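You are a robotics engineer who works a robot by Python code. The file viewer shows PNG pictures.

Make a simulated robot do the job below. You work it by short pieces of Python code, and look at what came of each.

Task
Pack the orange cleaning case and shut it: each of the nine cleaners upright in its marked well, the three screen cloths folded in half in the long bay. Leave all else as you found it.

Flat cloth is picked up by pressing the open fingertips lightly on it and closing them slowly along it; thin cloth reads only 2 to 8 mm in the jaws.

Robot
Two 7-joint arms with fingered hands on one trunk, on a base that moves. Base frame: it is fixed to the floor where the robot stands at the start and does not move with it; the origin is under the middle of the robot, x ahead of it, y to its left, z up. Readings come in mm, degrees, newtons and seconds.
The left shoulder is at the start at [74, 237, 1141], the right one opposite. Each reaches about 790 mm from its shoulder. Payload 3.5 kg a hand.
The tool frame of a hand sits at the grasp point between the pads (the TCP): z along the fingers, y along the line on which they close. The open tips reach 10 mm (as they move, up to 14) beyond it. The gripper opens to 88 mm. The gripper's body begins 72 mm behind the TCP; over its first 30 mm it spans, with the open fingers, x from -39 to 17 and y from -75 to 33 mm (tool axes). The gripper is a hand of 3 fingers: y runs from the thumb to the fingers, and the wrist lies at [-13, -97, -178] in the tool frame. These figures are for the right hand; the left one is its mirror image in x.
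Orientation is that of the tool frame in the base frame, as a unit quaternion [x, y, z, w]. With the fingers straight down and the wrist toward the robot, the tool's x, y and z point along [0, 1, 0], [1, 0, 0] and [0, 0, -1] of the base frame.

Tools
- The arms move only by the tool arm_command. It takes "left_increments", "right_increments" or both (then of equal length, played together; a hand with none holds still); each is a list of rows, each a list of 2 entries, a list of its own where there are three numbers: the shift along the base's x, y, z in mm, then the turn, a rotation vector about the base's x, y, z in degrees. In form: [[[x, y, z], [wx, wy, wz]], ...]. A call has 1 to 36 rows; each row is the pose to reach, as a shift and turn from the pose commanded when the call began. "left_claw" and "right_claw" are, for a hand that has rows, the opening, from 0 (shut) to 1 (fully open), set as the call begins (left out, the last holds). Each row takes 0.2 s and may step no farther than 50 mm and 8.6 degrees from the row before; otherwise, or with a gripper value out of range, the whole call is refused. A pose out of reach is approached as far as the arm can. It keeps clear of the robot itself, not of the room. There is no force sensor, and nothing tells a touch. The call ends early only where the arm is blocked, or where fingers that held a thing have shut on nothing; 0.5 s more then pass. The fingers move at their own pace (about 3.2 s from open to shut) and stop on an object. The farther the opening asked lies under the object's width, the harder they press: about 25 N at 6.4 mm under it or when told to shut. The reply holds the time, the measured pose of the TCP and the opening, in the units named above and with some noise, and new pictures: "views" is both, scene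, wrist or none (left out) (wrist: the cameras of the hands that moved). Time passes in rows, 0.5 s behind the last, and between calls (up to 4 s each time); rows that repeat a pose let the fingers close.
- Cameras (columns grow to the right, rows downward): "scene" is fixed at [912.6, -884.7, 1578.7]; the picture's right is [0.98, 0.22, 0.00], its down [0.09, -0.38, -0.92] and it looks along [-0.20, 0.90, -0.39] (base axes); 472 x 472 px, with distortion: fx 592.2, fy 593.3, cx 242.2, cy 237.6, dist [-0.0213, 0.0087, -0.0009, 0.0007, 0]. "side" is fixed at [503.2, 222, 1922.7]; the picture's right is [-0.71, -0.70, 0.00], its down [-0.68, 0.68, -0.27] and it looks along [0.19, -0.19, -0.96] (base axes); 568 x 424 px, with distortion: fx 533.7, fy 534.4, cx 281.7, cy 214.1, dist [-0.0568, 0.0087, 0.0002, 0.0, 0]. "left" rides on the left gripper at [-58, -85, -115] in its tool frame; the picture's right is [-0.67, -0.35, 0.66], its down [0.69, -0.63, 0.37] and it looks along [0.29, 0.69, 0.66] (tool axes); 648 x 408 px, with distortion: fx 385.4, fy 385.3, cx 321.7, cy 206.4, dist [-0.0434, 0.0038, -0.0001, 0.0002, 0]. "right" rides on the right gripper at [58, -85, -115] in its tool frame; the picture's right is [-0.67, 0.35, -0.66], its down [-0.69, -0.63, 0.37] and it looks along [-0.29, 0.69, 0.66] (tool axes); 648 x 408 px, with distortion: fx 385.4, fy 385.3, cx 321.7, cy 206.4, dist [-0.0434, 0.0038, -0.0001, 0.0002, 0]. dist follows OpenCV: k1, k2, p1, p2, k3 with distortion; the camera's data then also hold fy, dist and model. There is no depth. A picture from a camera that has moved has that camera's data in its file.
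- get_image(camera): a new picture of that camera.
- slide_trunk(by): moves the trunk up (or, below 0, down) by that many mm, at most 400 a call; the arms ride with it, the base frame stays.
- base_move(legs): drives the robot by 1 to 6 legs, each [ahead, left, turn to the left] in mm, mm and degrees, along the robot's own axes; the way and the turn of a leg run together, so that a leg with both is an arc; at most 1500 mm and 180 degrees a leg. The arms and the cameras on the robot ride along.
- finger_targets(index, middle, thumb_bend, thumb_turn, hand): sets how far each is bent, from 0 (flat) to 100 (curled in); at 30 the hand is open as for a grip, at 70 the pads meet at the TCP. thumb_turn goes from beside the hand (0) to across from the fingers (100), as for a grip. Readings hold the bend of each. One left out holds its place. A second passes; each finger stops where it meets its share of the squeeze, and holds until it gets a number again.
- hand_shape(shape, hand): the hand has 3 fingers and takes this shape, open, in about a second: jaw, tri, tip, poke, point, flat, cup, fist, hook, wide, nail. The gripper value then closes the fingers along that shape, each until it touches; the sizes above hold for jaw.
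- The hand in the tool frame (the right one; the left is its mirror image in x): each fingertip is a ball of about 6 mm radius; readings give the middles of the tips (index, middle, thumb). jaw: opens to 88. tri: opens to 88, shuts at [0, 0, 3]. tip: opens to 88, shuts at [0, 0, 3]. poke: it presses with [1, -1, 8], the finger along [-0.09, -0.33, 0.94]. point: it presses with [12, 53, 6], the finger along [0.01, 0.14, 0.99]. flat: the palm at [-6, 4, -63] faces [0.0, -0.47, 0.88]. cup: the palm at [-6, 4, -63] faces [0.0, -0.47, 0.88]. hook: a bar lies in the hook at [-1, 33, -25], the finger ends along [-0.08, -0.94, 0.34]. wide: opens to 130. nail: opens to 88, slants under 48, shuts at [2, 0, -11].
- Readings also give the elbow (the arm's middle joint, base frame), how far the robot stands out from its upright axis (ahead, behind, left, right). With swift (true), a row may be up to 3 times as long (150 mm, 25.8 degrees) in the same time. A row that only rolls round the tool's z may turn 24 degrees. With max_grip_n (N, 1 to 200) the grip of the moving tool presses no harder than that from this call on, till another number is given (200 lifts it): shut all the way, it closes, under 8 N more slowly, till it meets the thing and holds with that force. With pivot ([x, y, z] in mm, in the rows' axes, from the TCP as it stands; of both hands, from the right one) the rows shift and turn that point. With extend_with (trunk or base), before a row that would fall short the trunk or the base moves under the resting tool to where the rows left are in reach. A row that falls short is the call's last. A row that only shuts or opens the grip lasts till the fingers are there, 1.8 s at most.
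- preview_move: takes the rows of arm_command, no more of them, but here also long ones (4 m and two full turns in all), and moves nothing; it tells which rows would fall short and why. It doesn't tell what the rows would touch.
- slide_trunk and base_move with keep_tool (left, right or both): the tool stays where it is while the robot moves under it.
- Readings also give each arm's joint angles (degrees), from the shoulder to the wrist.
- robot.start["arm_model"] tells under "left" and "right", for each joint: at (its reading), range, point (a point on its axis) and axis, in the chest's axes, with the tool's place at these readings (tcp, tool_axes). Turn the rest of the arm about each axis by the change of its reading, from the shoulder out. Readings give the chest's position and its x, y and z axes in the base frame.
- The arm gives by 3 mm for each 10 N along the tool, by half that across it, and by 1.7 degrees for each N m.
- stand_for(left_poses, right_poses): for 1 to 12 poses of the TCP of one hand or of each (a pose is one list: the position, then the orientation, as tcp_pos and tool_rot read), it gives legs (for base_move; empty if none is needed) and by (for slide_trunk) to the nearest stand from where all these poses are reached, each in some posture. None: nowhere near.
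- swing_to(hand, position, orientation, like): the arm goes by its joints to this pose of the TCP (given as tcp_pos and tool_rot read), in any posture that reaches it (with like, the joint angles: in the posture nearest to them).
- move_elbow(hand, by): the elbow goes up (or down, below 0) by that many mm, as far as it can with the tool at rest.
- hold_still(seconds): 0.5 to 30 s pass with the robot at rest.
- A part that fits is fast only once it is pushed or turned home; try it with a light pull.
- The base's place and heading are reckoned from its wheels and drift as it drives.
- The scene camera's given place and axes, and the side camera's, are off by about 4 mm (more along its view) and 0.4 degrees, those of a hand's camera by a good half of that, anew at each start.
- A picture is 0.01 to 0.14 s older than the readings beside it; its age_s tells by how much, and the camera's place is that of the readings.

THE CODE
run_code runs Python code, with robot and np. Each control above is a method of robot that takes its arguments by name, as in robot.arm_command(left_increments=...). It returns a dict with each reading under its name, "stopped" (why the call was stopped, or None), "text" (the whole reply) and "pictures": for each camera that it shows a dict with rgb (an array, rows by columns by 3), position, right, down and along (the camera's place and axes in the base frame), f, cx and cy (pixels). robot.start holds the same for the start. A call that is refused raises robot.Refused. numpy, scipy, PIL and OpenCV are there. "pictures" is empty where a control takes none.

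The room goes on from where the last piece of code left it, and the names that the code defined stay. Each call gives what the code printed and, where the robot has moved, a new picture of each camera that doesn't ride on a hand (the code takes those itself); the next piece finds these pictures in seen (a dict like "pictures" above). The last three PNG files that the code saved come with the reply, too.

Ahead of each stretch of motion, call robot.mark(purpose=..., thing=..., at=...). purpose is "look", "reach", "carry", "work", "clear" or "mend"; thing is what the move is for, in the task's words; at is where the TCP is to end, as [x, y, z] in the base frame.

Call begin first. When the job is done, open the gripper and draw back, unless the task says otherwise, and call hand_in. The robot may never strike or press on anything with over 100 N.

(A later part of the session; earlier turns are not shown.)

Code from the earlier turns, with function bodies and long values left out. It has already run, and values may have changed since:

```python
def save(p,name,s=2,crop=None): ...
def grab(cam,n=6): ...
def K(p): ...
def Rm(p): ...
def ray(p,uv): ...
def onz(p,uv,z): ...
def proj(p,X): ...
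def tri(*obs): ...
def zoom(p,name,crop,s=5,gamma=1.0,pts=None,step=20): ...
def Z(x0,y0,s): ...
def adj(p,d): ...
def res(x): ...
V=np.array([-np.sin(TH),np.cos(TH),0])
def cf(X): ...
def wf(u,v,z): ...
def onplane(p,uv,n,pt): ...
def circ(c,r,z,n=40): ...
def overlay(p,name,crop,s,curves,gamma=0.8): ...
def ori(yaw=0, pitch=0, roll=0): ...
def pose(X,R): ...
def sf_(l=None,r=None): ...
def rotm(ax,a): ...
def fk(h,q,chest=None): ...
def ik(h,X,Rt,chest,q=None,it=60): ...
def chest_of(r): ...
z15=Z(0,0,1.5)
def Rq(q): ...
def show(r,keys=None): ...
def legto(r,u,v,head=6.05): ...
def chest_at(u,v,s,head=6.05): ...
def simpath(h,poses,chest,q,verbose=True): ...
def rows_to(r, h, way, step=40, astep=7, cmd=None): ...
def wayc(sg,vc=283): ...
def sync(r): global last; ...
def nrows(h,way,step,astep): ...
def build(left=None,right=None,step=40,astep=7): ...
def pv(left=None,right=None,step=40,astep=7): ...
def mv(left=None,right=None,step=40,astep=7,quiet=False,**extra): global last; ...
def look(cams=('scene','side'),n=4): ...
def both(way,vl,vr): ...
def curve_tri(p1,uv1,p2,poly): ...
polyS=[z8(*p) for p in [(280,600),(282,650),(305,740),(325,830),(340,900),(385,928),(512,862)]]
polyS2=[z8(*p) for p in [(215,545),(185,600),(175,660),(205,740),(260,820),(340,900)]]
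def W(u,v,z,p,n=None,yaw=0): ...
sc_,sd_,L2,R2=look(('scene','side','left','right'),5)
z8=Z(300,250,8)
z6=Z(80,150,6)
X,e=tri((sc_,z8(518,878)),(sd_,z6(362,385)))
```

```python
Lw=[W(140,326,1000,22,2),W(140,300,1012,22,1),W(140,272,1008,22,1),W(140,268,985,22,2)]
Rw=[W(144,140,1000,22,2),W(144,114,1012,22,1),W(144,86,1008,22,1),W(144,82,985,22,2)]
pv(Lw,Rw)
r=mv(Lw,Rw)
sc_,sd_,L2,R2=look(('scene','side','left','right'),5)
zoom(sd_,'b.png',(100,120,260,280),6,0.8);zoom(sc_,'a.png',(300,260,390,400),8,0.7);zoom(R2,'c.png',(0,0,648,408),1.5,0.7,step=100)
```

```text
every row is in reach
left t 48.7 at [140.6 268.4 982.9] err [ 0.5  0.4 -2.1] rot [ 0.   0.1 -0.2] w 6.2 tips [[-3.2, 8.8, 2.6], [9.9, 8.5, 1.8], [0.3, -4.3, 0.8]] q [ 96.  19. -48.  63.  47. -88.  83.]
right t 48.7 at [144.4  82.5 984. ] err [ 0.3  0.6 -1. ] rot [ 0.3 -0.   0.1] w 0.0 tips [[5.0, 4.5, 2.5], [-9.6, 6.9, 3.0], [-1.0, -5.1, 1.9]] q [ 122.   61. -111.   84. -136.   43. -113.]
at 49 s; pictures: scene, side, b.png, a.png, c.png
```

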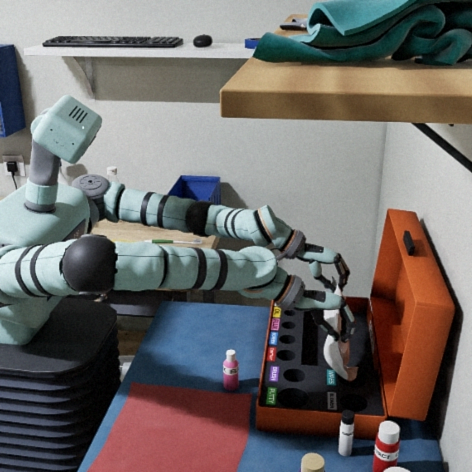

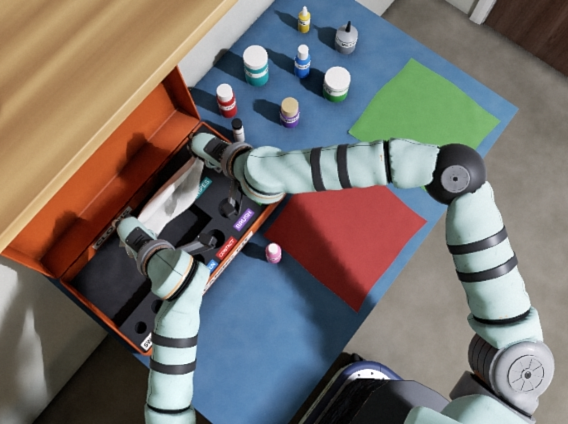

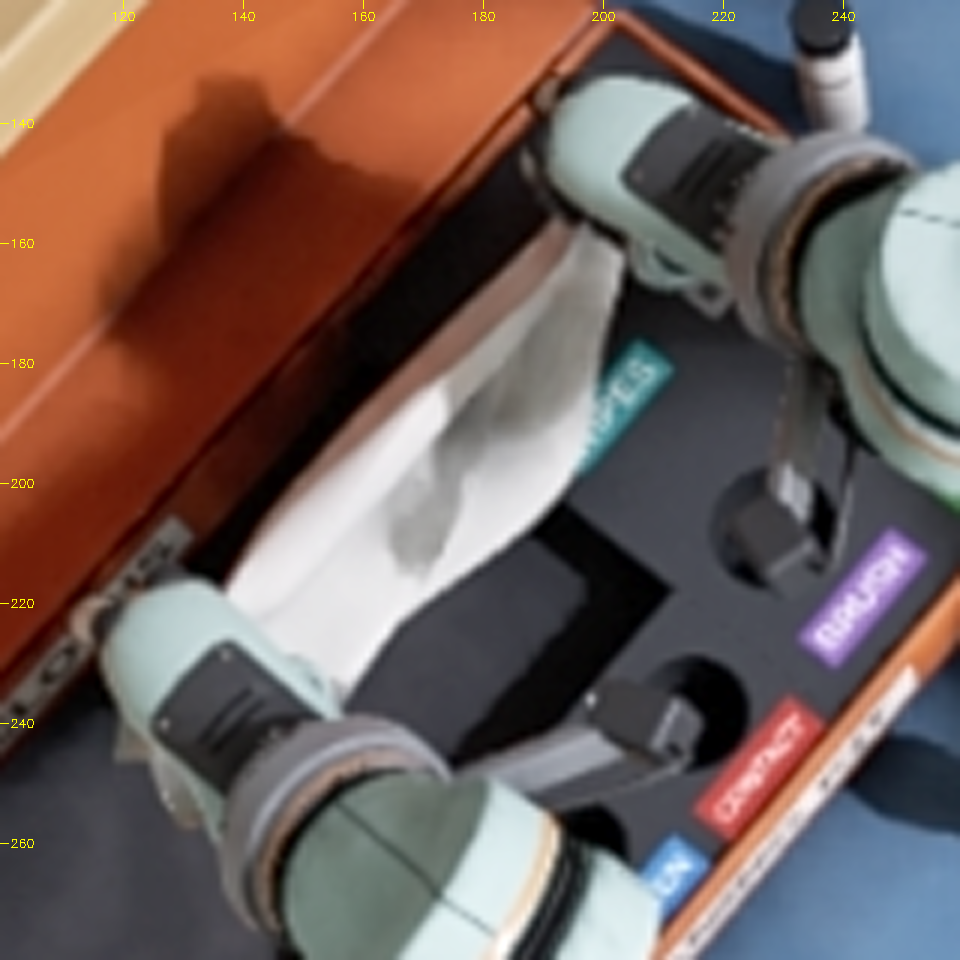

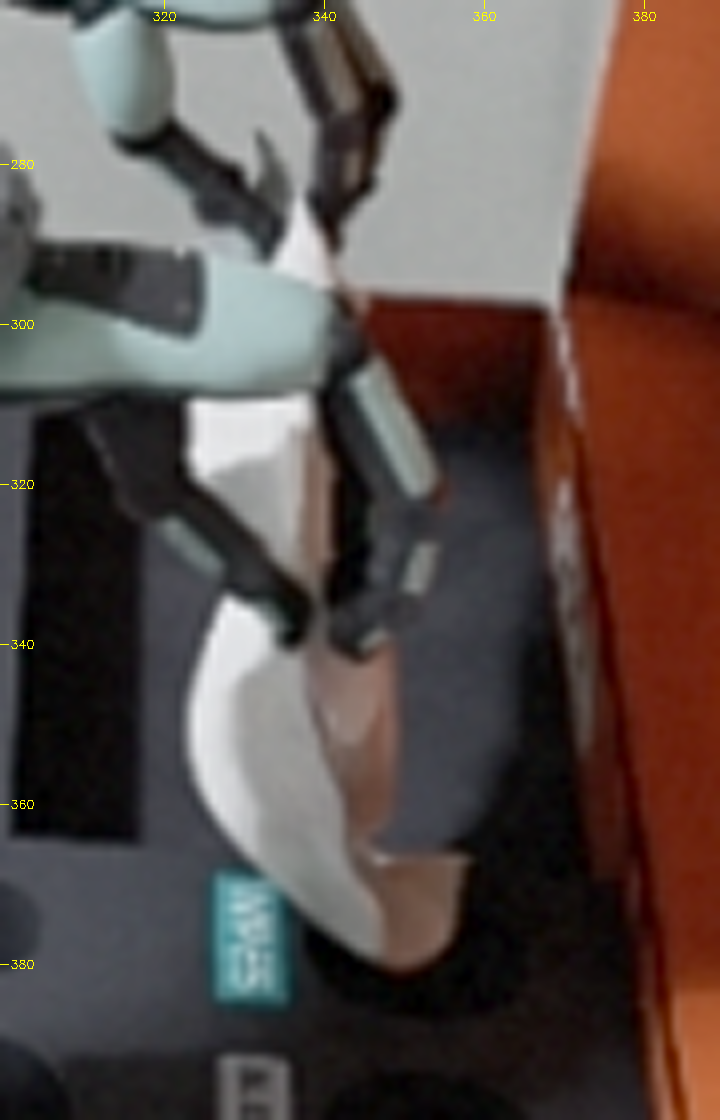

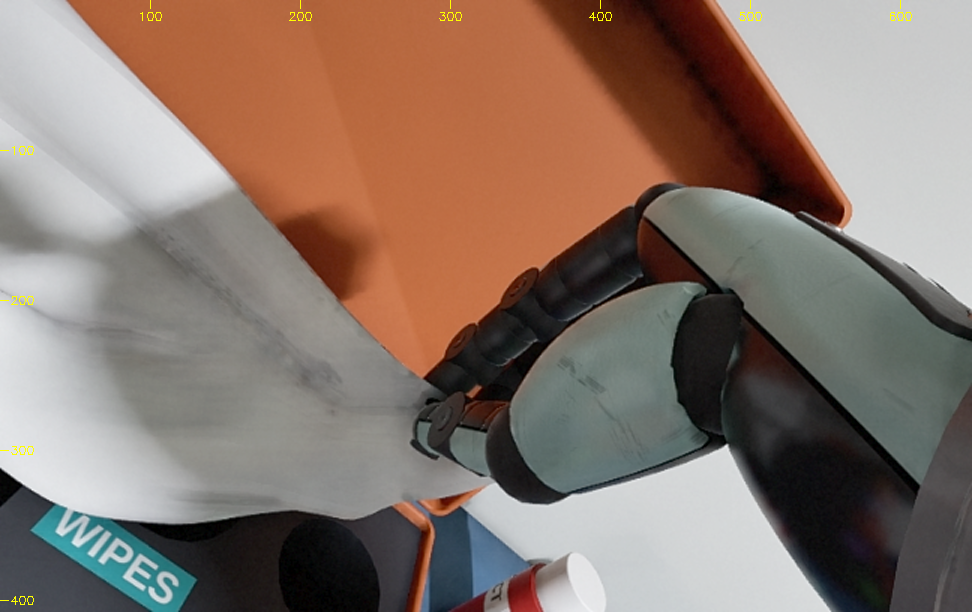

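```python
Lw=[W(125,290,935,22,3),W(158,325,905,20,3)]
Rw=[W(108,110,965,20,3),W(92,165,955,18,3)]
pv(Lw,Rw)
r=mv(Lw,Rw)
def bayview(cropS=(70,150,250,330),cropC=(290,260,390,400)):
    global sc_,sd_,L2,R2
    sc_,sd_,L2,R2=look(('scene','side','left','right'),5)
    zoom(sd_,'b.png',cropS,5,0.8);zoom(sc_,'a.png',cropC,7,0.7)
    im=np.concatenate([L2['rgb'],R2['rgb']],1);save(((im/255.)**0.75*255).astype(np.uint8),'c.png',1.15)
bayview()
```

```text
every row is in reach
left t 51.0 at [157.8 324.9 903.3] err [-0.2 -0.1 -1.7] rot [-0.   0.1 -0.2] w 6.2 tips [[-3.2, 8.8, 2.6], [9.9, 8.5, 1.8], [0.3, -4.3, 0.8]] q [ 87.  25. -51.  64.  44. -77.  80.]
right t 51.0 at [ 92.2 165.7 953.9] err [ 0.1  0.7 -1.1] rot [-0.1 -0.   0.1] w 0.0 tips [[5.0, 4.5, 2.5], [-9.6, 6.9, 3.0], [-1.0, -5.1, 1.9]] q [ 124.   54. -111.   94. -143.   57. -104.]
at 51 s; pictures: scene, side, b.png, a.png, c.png
```

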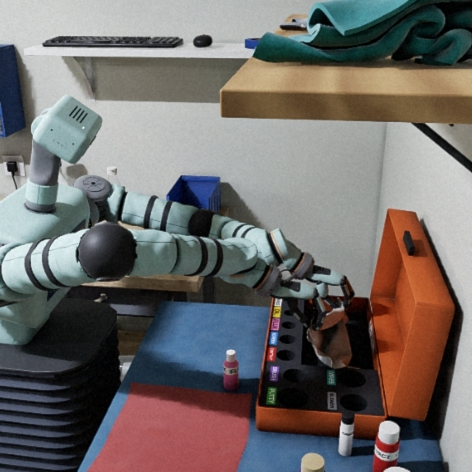

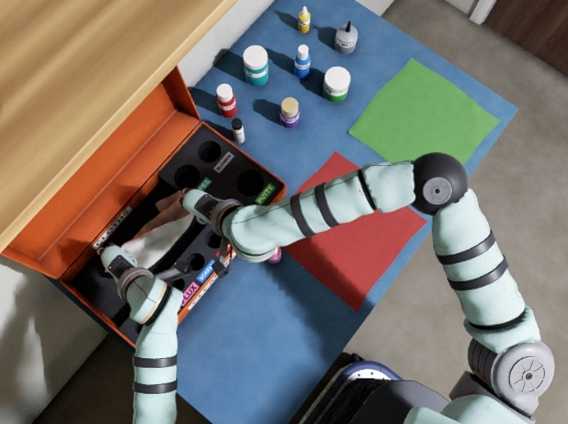

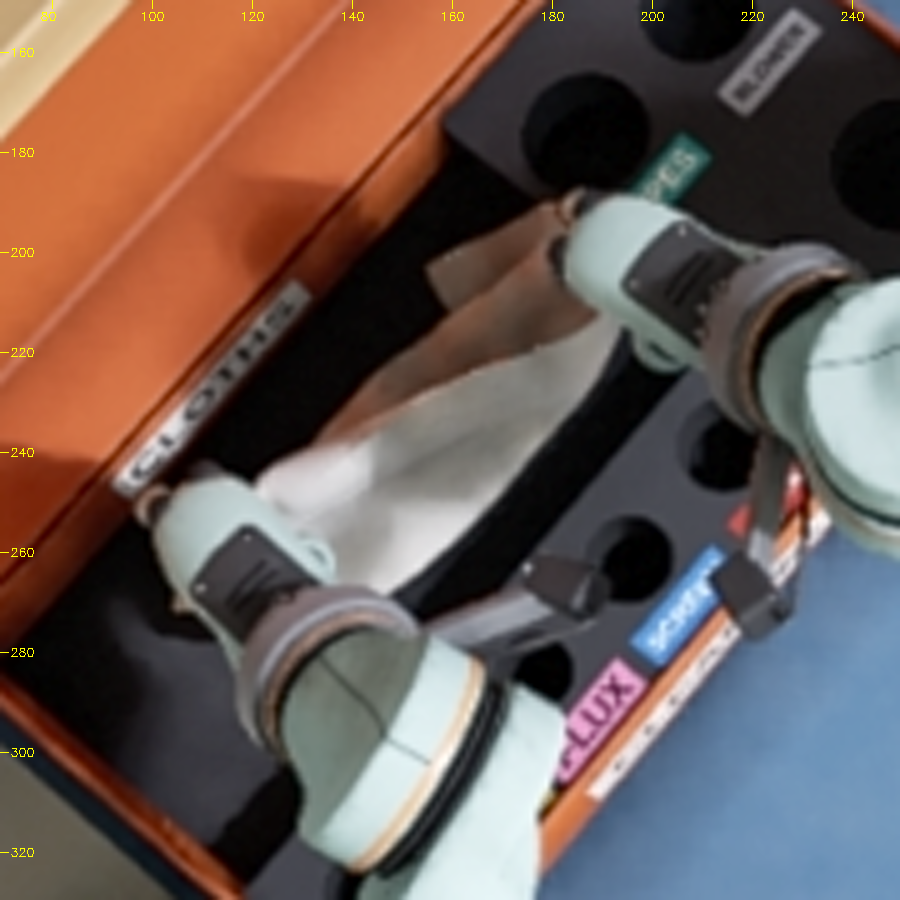

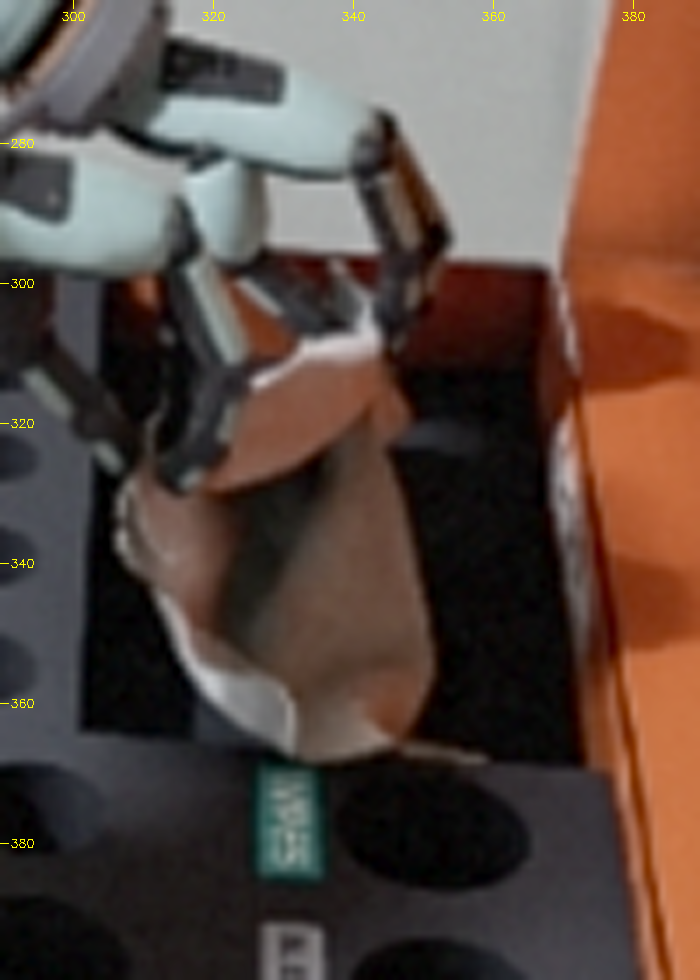

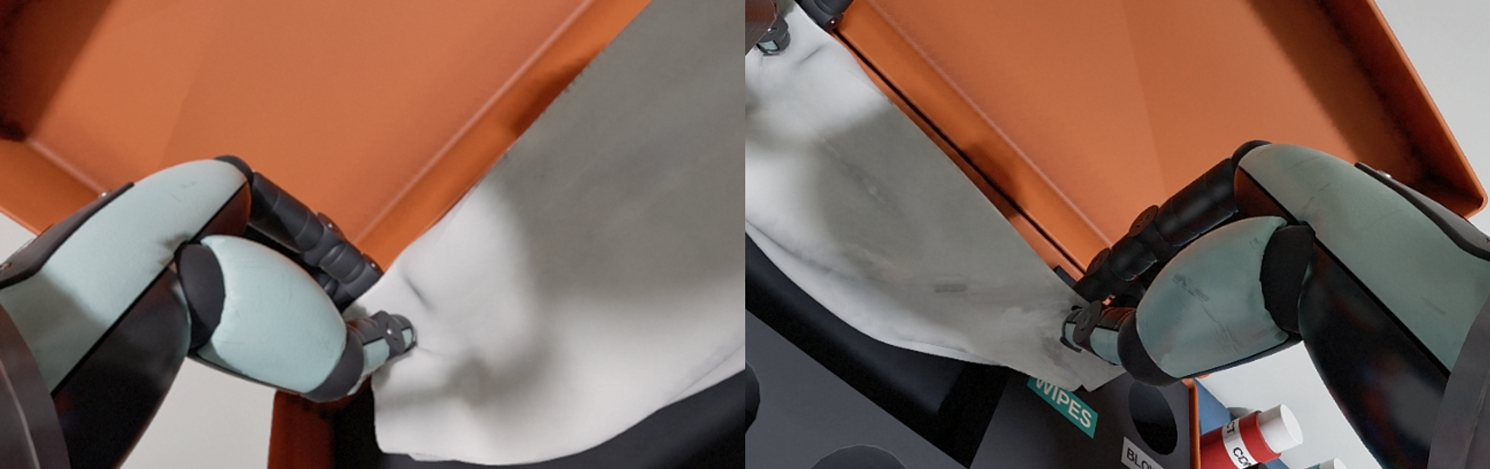

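```python
z5=Z(70,150,5);print(cf(onz(sd_,z5(425,265),834)),cf(onz(sd_,z5(450,315),834)))
Lw=[W(186,360,877,18,3),W(198,395,853,15,3)]
Rw=[W(88,216,940,15,3),W(100,256,925,12,3)]
pv(Lw,Rw)
r=mv(Lw,Rw)
bayview((50,160,230,340))
```

```text
[204.2 194.3 834. ] [180.9 204.1 834. ]
every row is in reach
left t 52.7 at [198.8 395.5 852.2] err [ 0.7  0.5 -0.8] rot [-0.3 -0.2 -0. ] w 6.2 tips [[-3.2, 7.2, 2.1], [9.9, 8.5, 1.8], [0.3, -4.3, 0.8]] q [ 87.  26. -51.  47.  48. -61.  62.]
right t 52.7 at [100.6 258.1 923.2] err [ 0.3  2.2 -1.8] rot [-0.1  0.2 -0.1] w 0.0 tips [[6.2, 5.2, 3.0], [-9.6, 6.9, 3.0], [2.1, -4.9, 2.1]] q [ 122.   37. -108.   79. -132.   60. -110.]
at 53 s; pictures: scene, side, b.png, a.png, c.png
```

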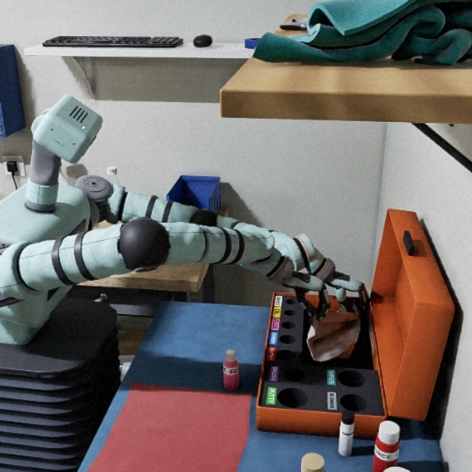

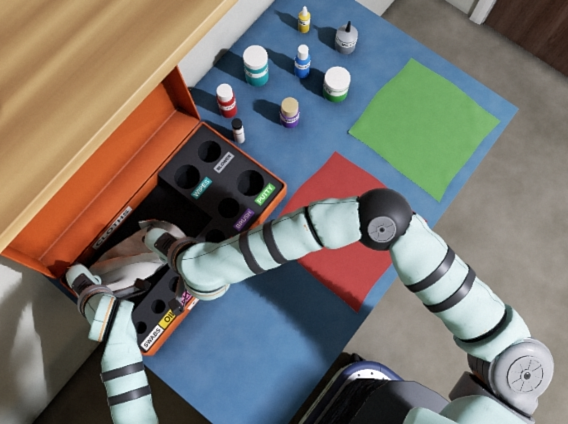

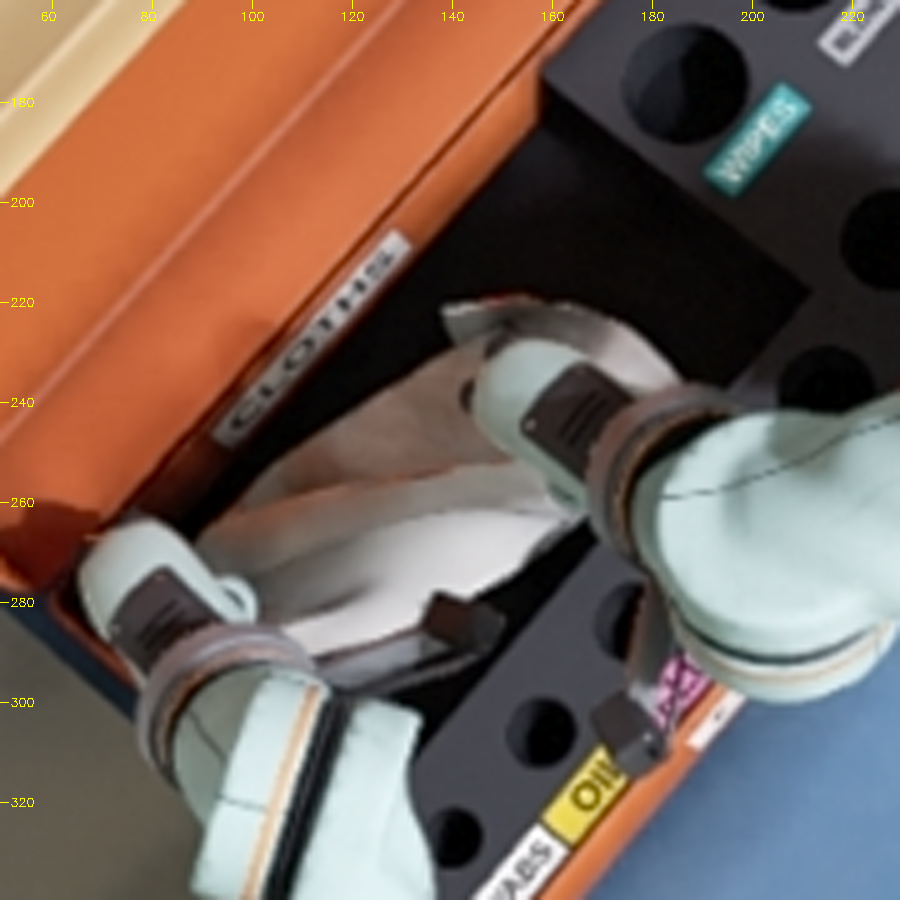

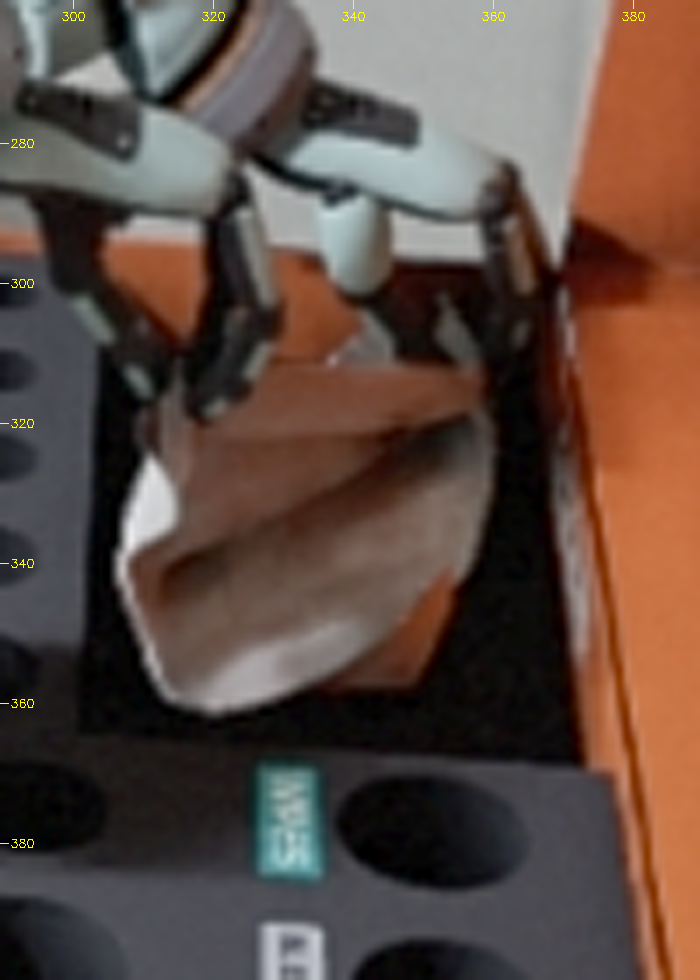

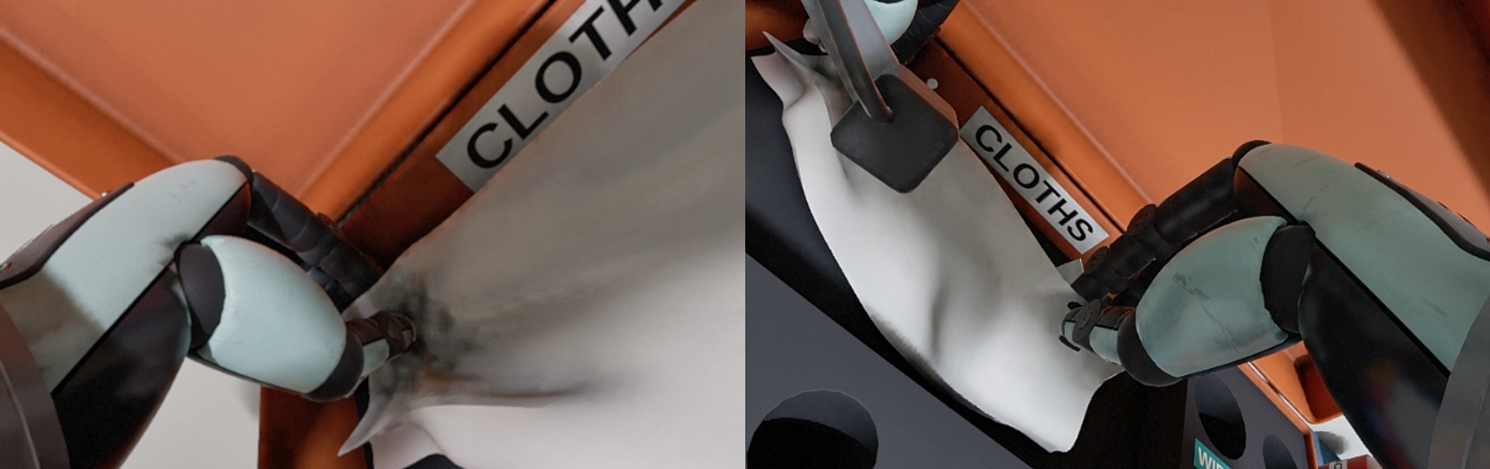

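```python
z5=Z(50,160,5);z7=Z(290,260,7)
zoom(sd_,'b.png',(110,200,200,270),11,0.6,step=10);zoom(sc_,'a.png',(300,305,375,370),12,0.6,step=10);zoom(R2,'c.png',(220,170,360,300),7,0.6)
for p in [(455,575),(420,688),(320,690)]:
    for q in [(442,308),(480,298),(452,345)]:
        X,e=tri((sc_,z7(*p)),(sd_,z5(*q)));print(p,q,cf(X),e)
```

```text
(455, 575) (442, 308) [190.8 247.7 866.9] [0.9, 0.9]
(455, 575) (480, 298) [184.8 235.5 872.5] [4.3, 4.3]
(455, 575) (452, 345) [186.3 257.1 858.4] [5.0, 5.0]
(420, 688) (442, 308) [192.8 244.9 831.3] [11.9, 11.9]
(420, 688) (480, 298) [186.7 232.7 837.1] [6.4, 6.4]
(420, 688) (452, 345) [188.3 254.9 821.8] [5.9, 5.9]
(320, 690) (442, 308) [175.1 242.4 837. ] [26.6, 26.6]
(320, 690) (480, 298) [169.3 230.5 842.3] [21.1, 21.1]
(320, 690) (452, 345) [170.7 252.4 827.2] [20.9, 20.9]
at 53 s; pictures: b.png, a.png, c.png
```

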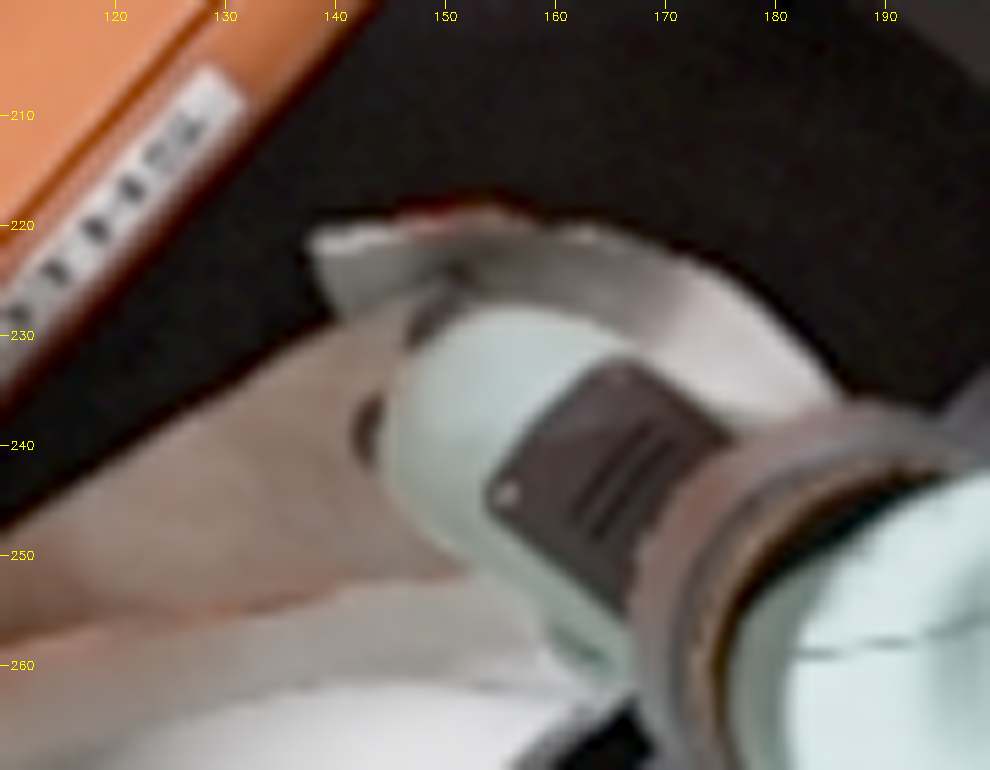

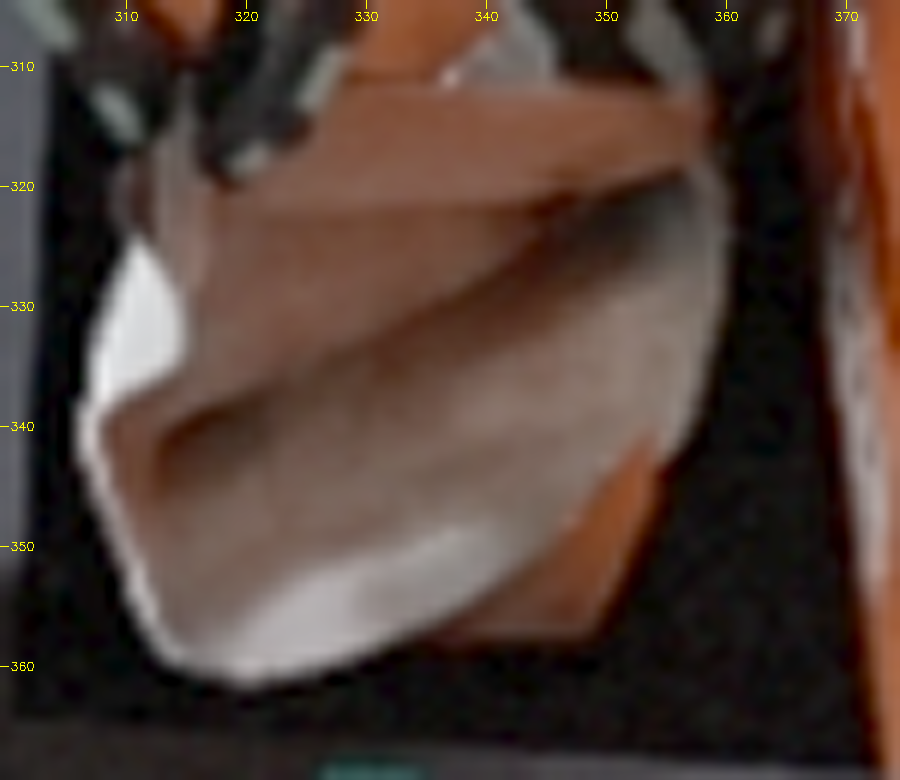

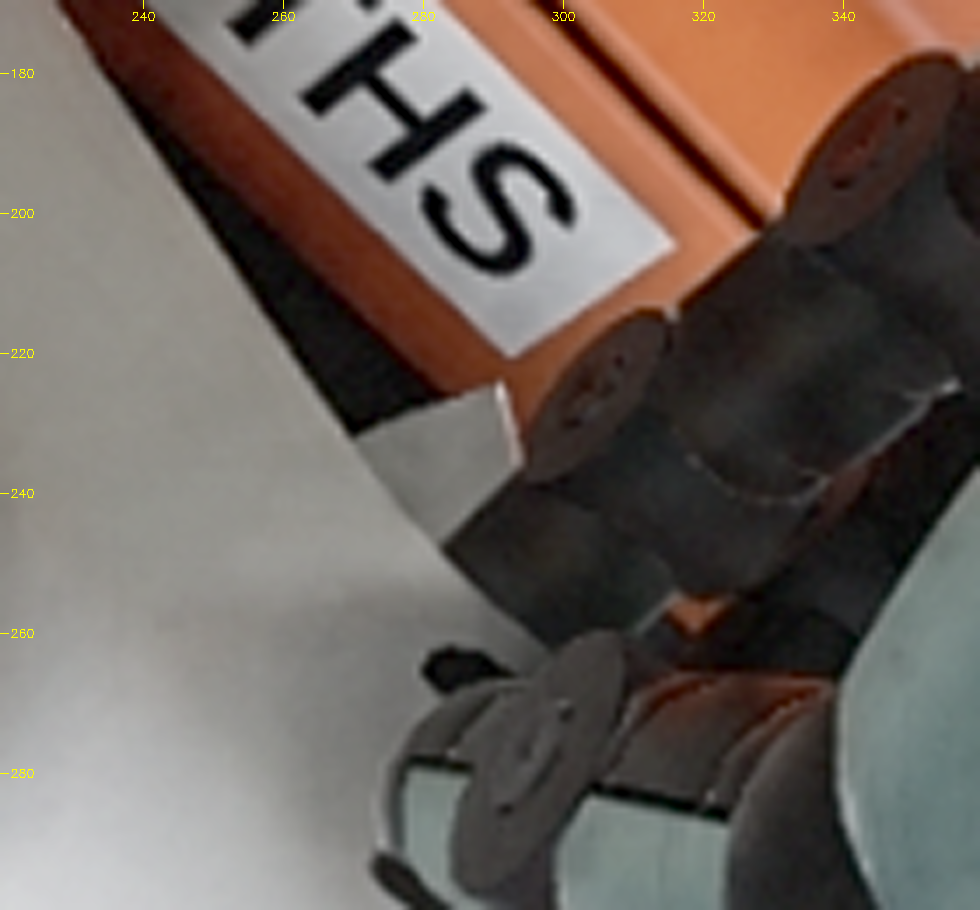

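```python
Lw=[W(198,393,853,15,3),W(198,392,853,15,2),W(198,390,852,15,2),W(198,388,851,15,3)]
Rw=[W(140,270,895,12,3,yaw=18),W(166,268,851,12,2,yaw=25),W(182,236,848,12,2,yaw=20),W(199,203,848,13,3,yaw=5)]
pv(Lw,Rw)
r=mv(Lw,Rw)
bayview((50,160,230,340))
```

```text
every row is in reach
left t 55.4 at [198.1 388.6 850.1] err [-0.   0.6 -0.9] rot [-0.2 -0.2  0.1] w 6.2 tips [[-3.2, 7.2, 2.1], [9.9, 8.5, 1.8], [0.3, -4.3, 0.8]] q [ 87.  24. -51.  46.  47. -60.  63.]
right t 55.4 at [200.2 204.9 848.6] err [1.  2.1 0.6] rot [ 0.  -0.5  0.1] w 0.0 tips [[6.2, 5.2, 3.0], [-10.3, 3.3, 3.2], [2.1, -4.9, 2.1]] q [ 106.   27. -105.   41. -114.   37. -136.]
at 56 s; pictures: scene, side, b.png, a.png, c.png
```

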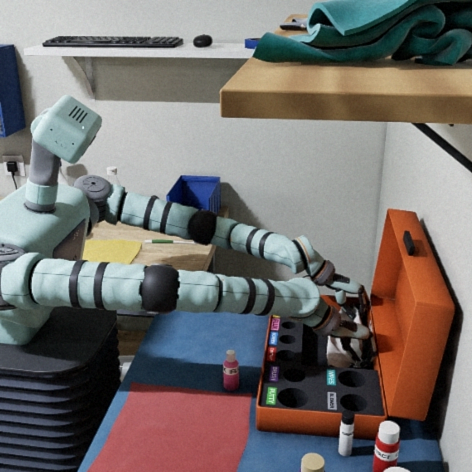

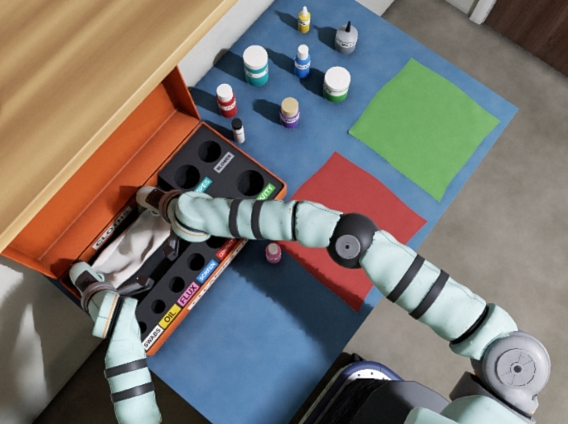

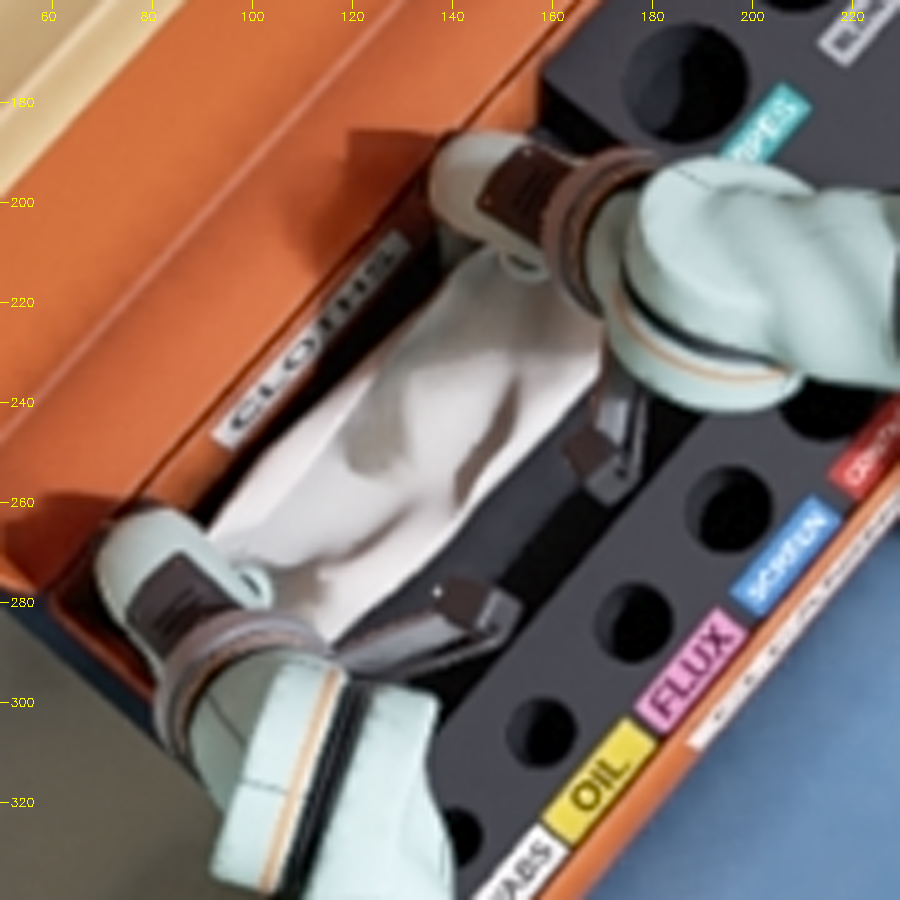

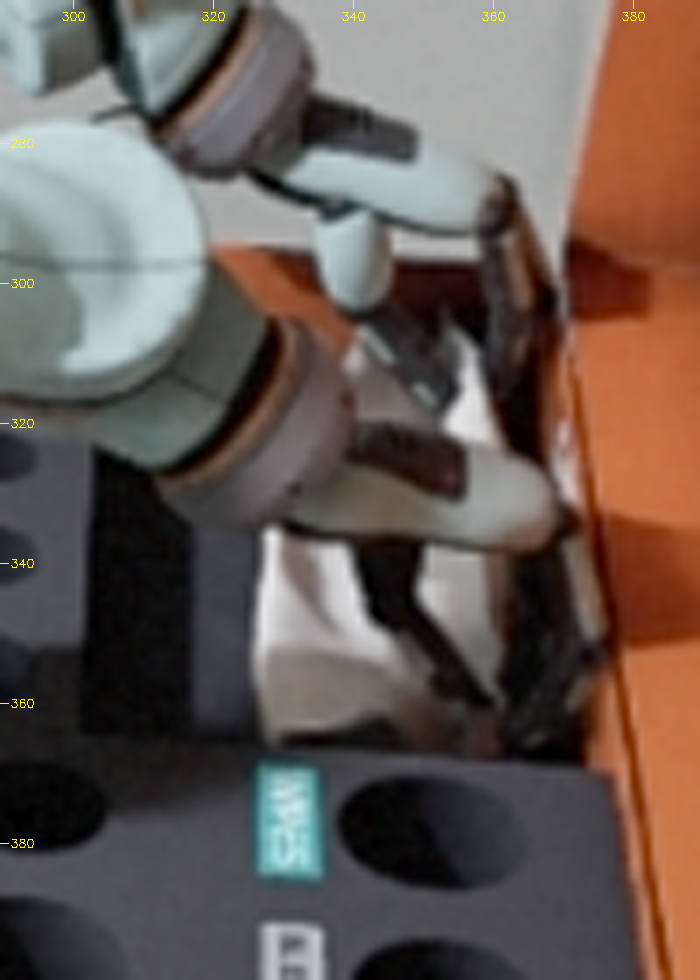

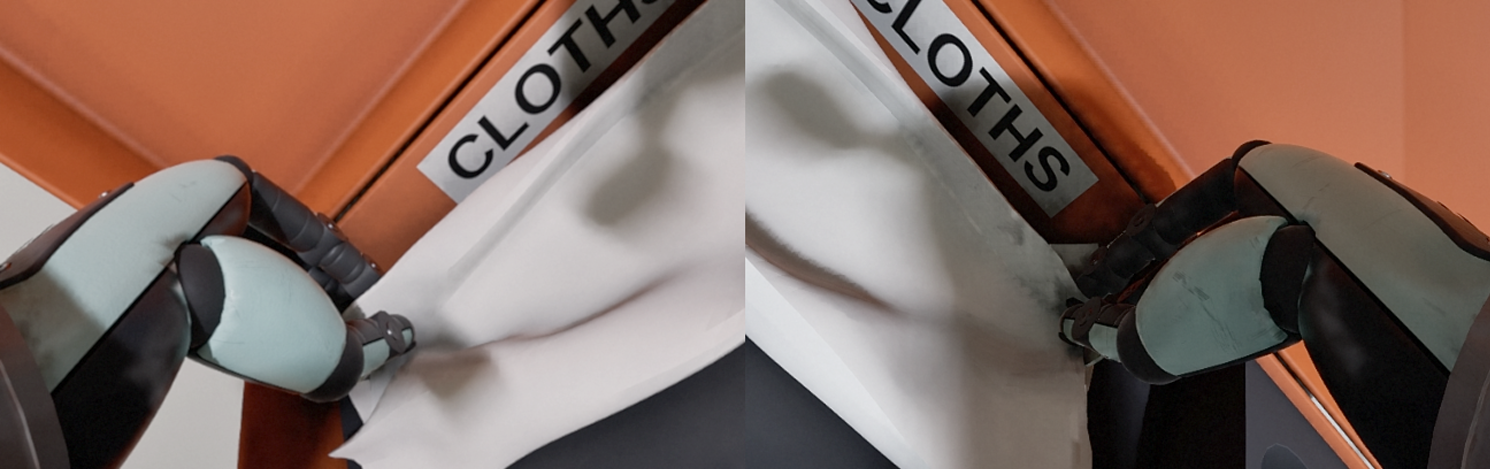

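```python
robot.mark(purpose='clear',thing='white screen cloth',at=wf(-20,196,1000).round().tolist())
r=mv([W(190,388,857,18,3),W(188,388,890,18,3)],[W(191,203,855,17,3,yaw=3),W(189,201,890,17,3)],left_claw=0.3,right_claw=0.3)
r=mv(*both([(130,960,15,2),(-20,1000,5)],383,197),left_claw=0.85,right_claw=0.85)
bayview((50,160,230,340),(280,280,400,390))
```

```text
left t 58.2 at [188.2 388.3 889. ] err [ 0.1  0.3 -1. ] rot [-0.1 -0.2  0.1] w 27.7 tips [[-4.7, 19.3, 2.2], [9.8, 19.8, 3.2], [-0.4, -20.2, 2.1]] q [ 87.  30. -52.  58.  47. -67.  70.]
right t 58.2 at [189.3 200.7 889.7] err [ 0.3 -0.3 -0.3] rot [ 0.1 -0.1  0.2] w 27.3 tips [[4.8, 18.6, 2.7], [-9.5, 18.9, 2.6], [-0.1, -20.7, 2.1]] q [ 113.   33. -109.   56. -128.   43. -116.]
left t 60.4 at [ -21.2  383.2 1000.1] err [-1.2  0.   0.1] rot [-0.1 -0.2  0.2] w 75.7 tips [[-4.2, 44.9, 3.3], [8.9, 43.5, 2.5], [-0.7, -43.5, 2.7]] q [  91.   48.  -46.  108.   95. -124.  111.]
right t 60.4 at [-21.1 196.6 999.7] err [-1.  -0.5 -0.3] rot [-0.  -0.1  0.2] w 74.9 tips [[4.9, 42.6, 2.7], [-9.0, 43.0, 4.0], [0.4, -45.3, 1.9]] q [ 140.   58. -112.  110. -121.   68. -112.]
at 60 s; pictures: scene, side, b.png, a.png, c.png
```

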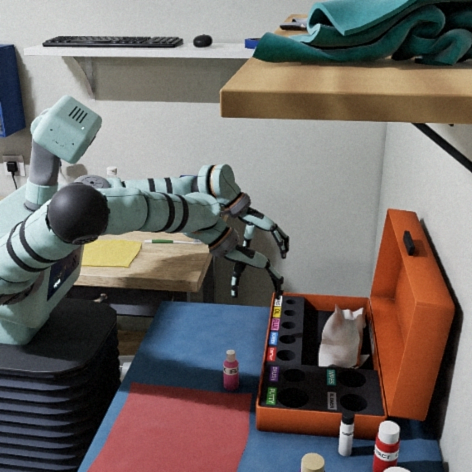

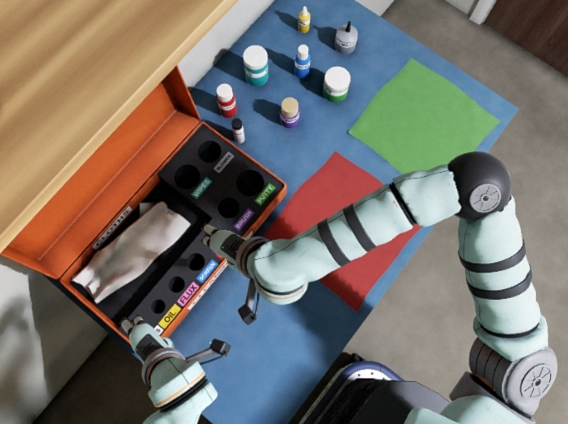

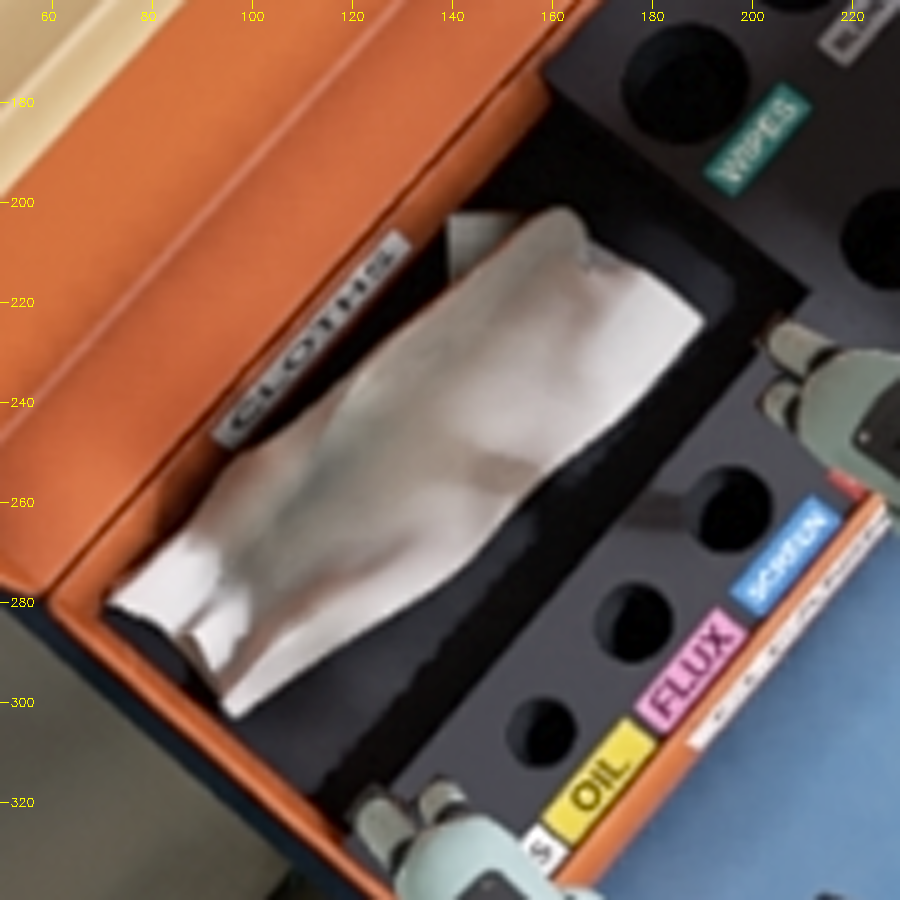

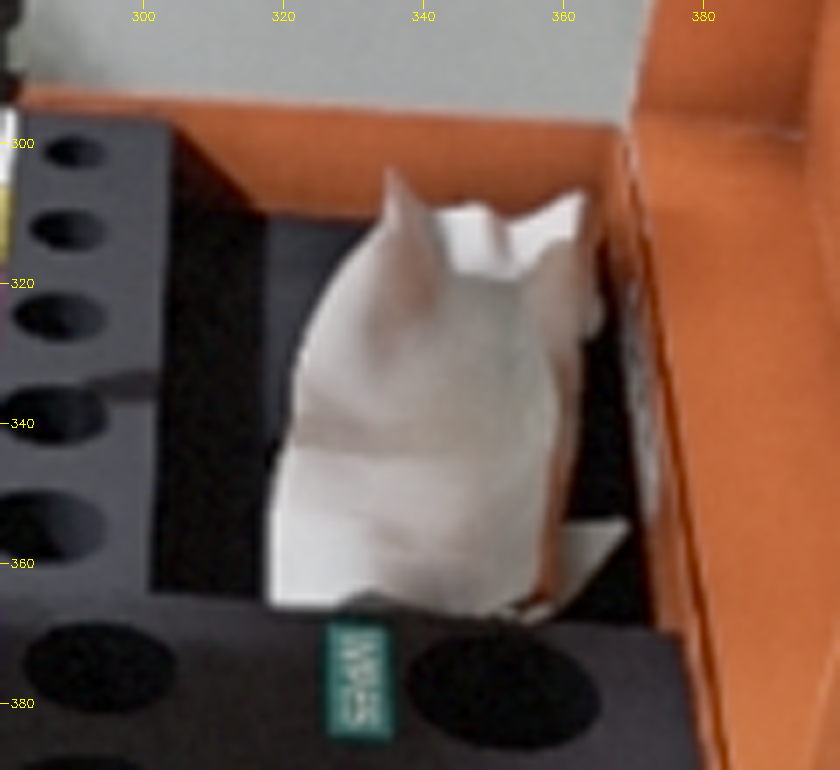

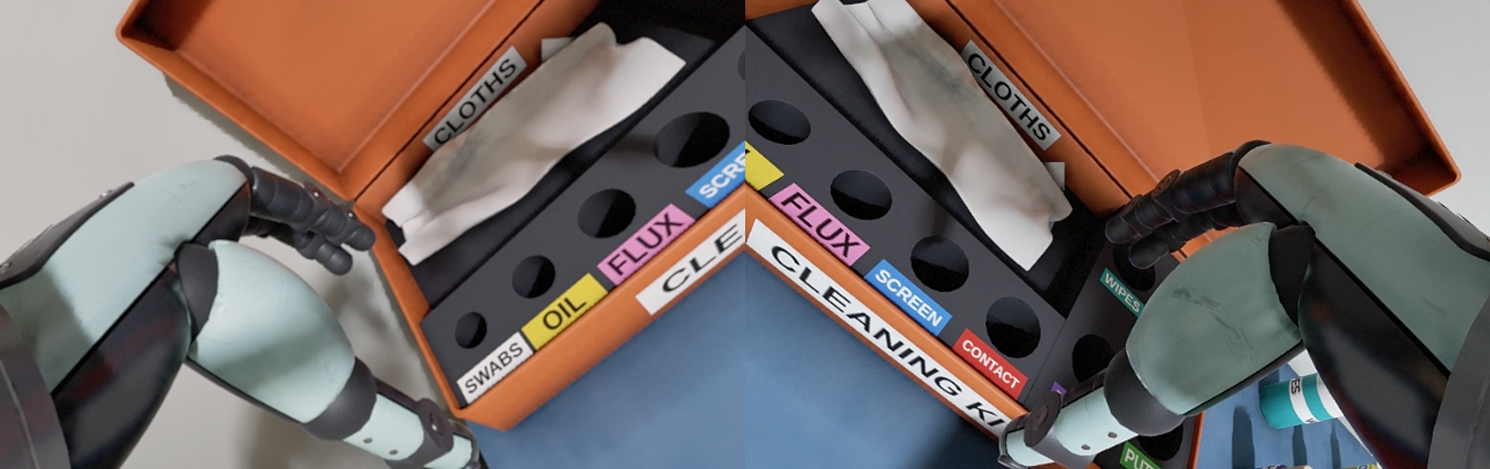

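```python
sc_,sd_,L2,R2=look(('scene','side','left','right'),10)
zoom(L2,'a.png',(320,10,620,250),4,1.0);zoom(R2,'b.png',(40,0,320,250),4,0.9);zoom(sd_,'c.png',(60,190,200,310),8,1.0,step=10)
```

```text
at 60 s; pictures: a.png, b.png, c.png
```

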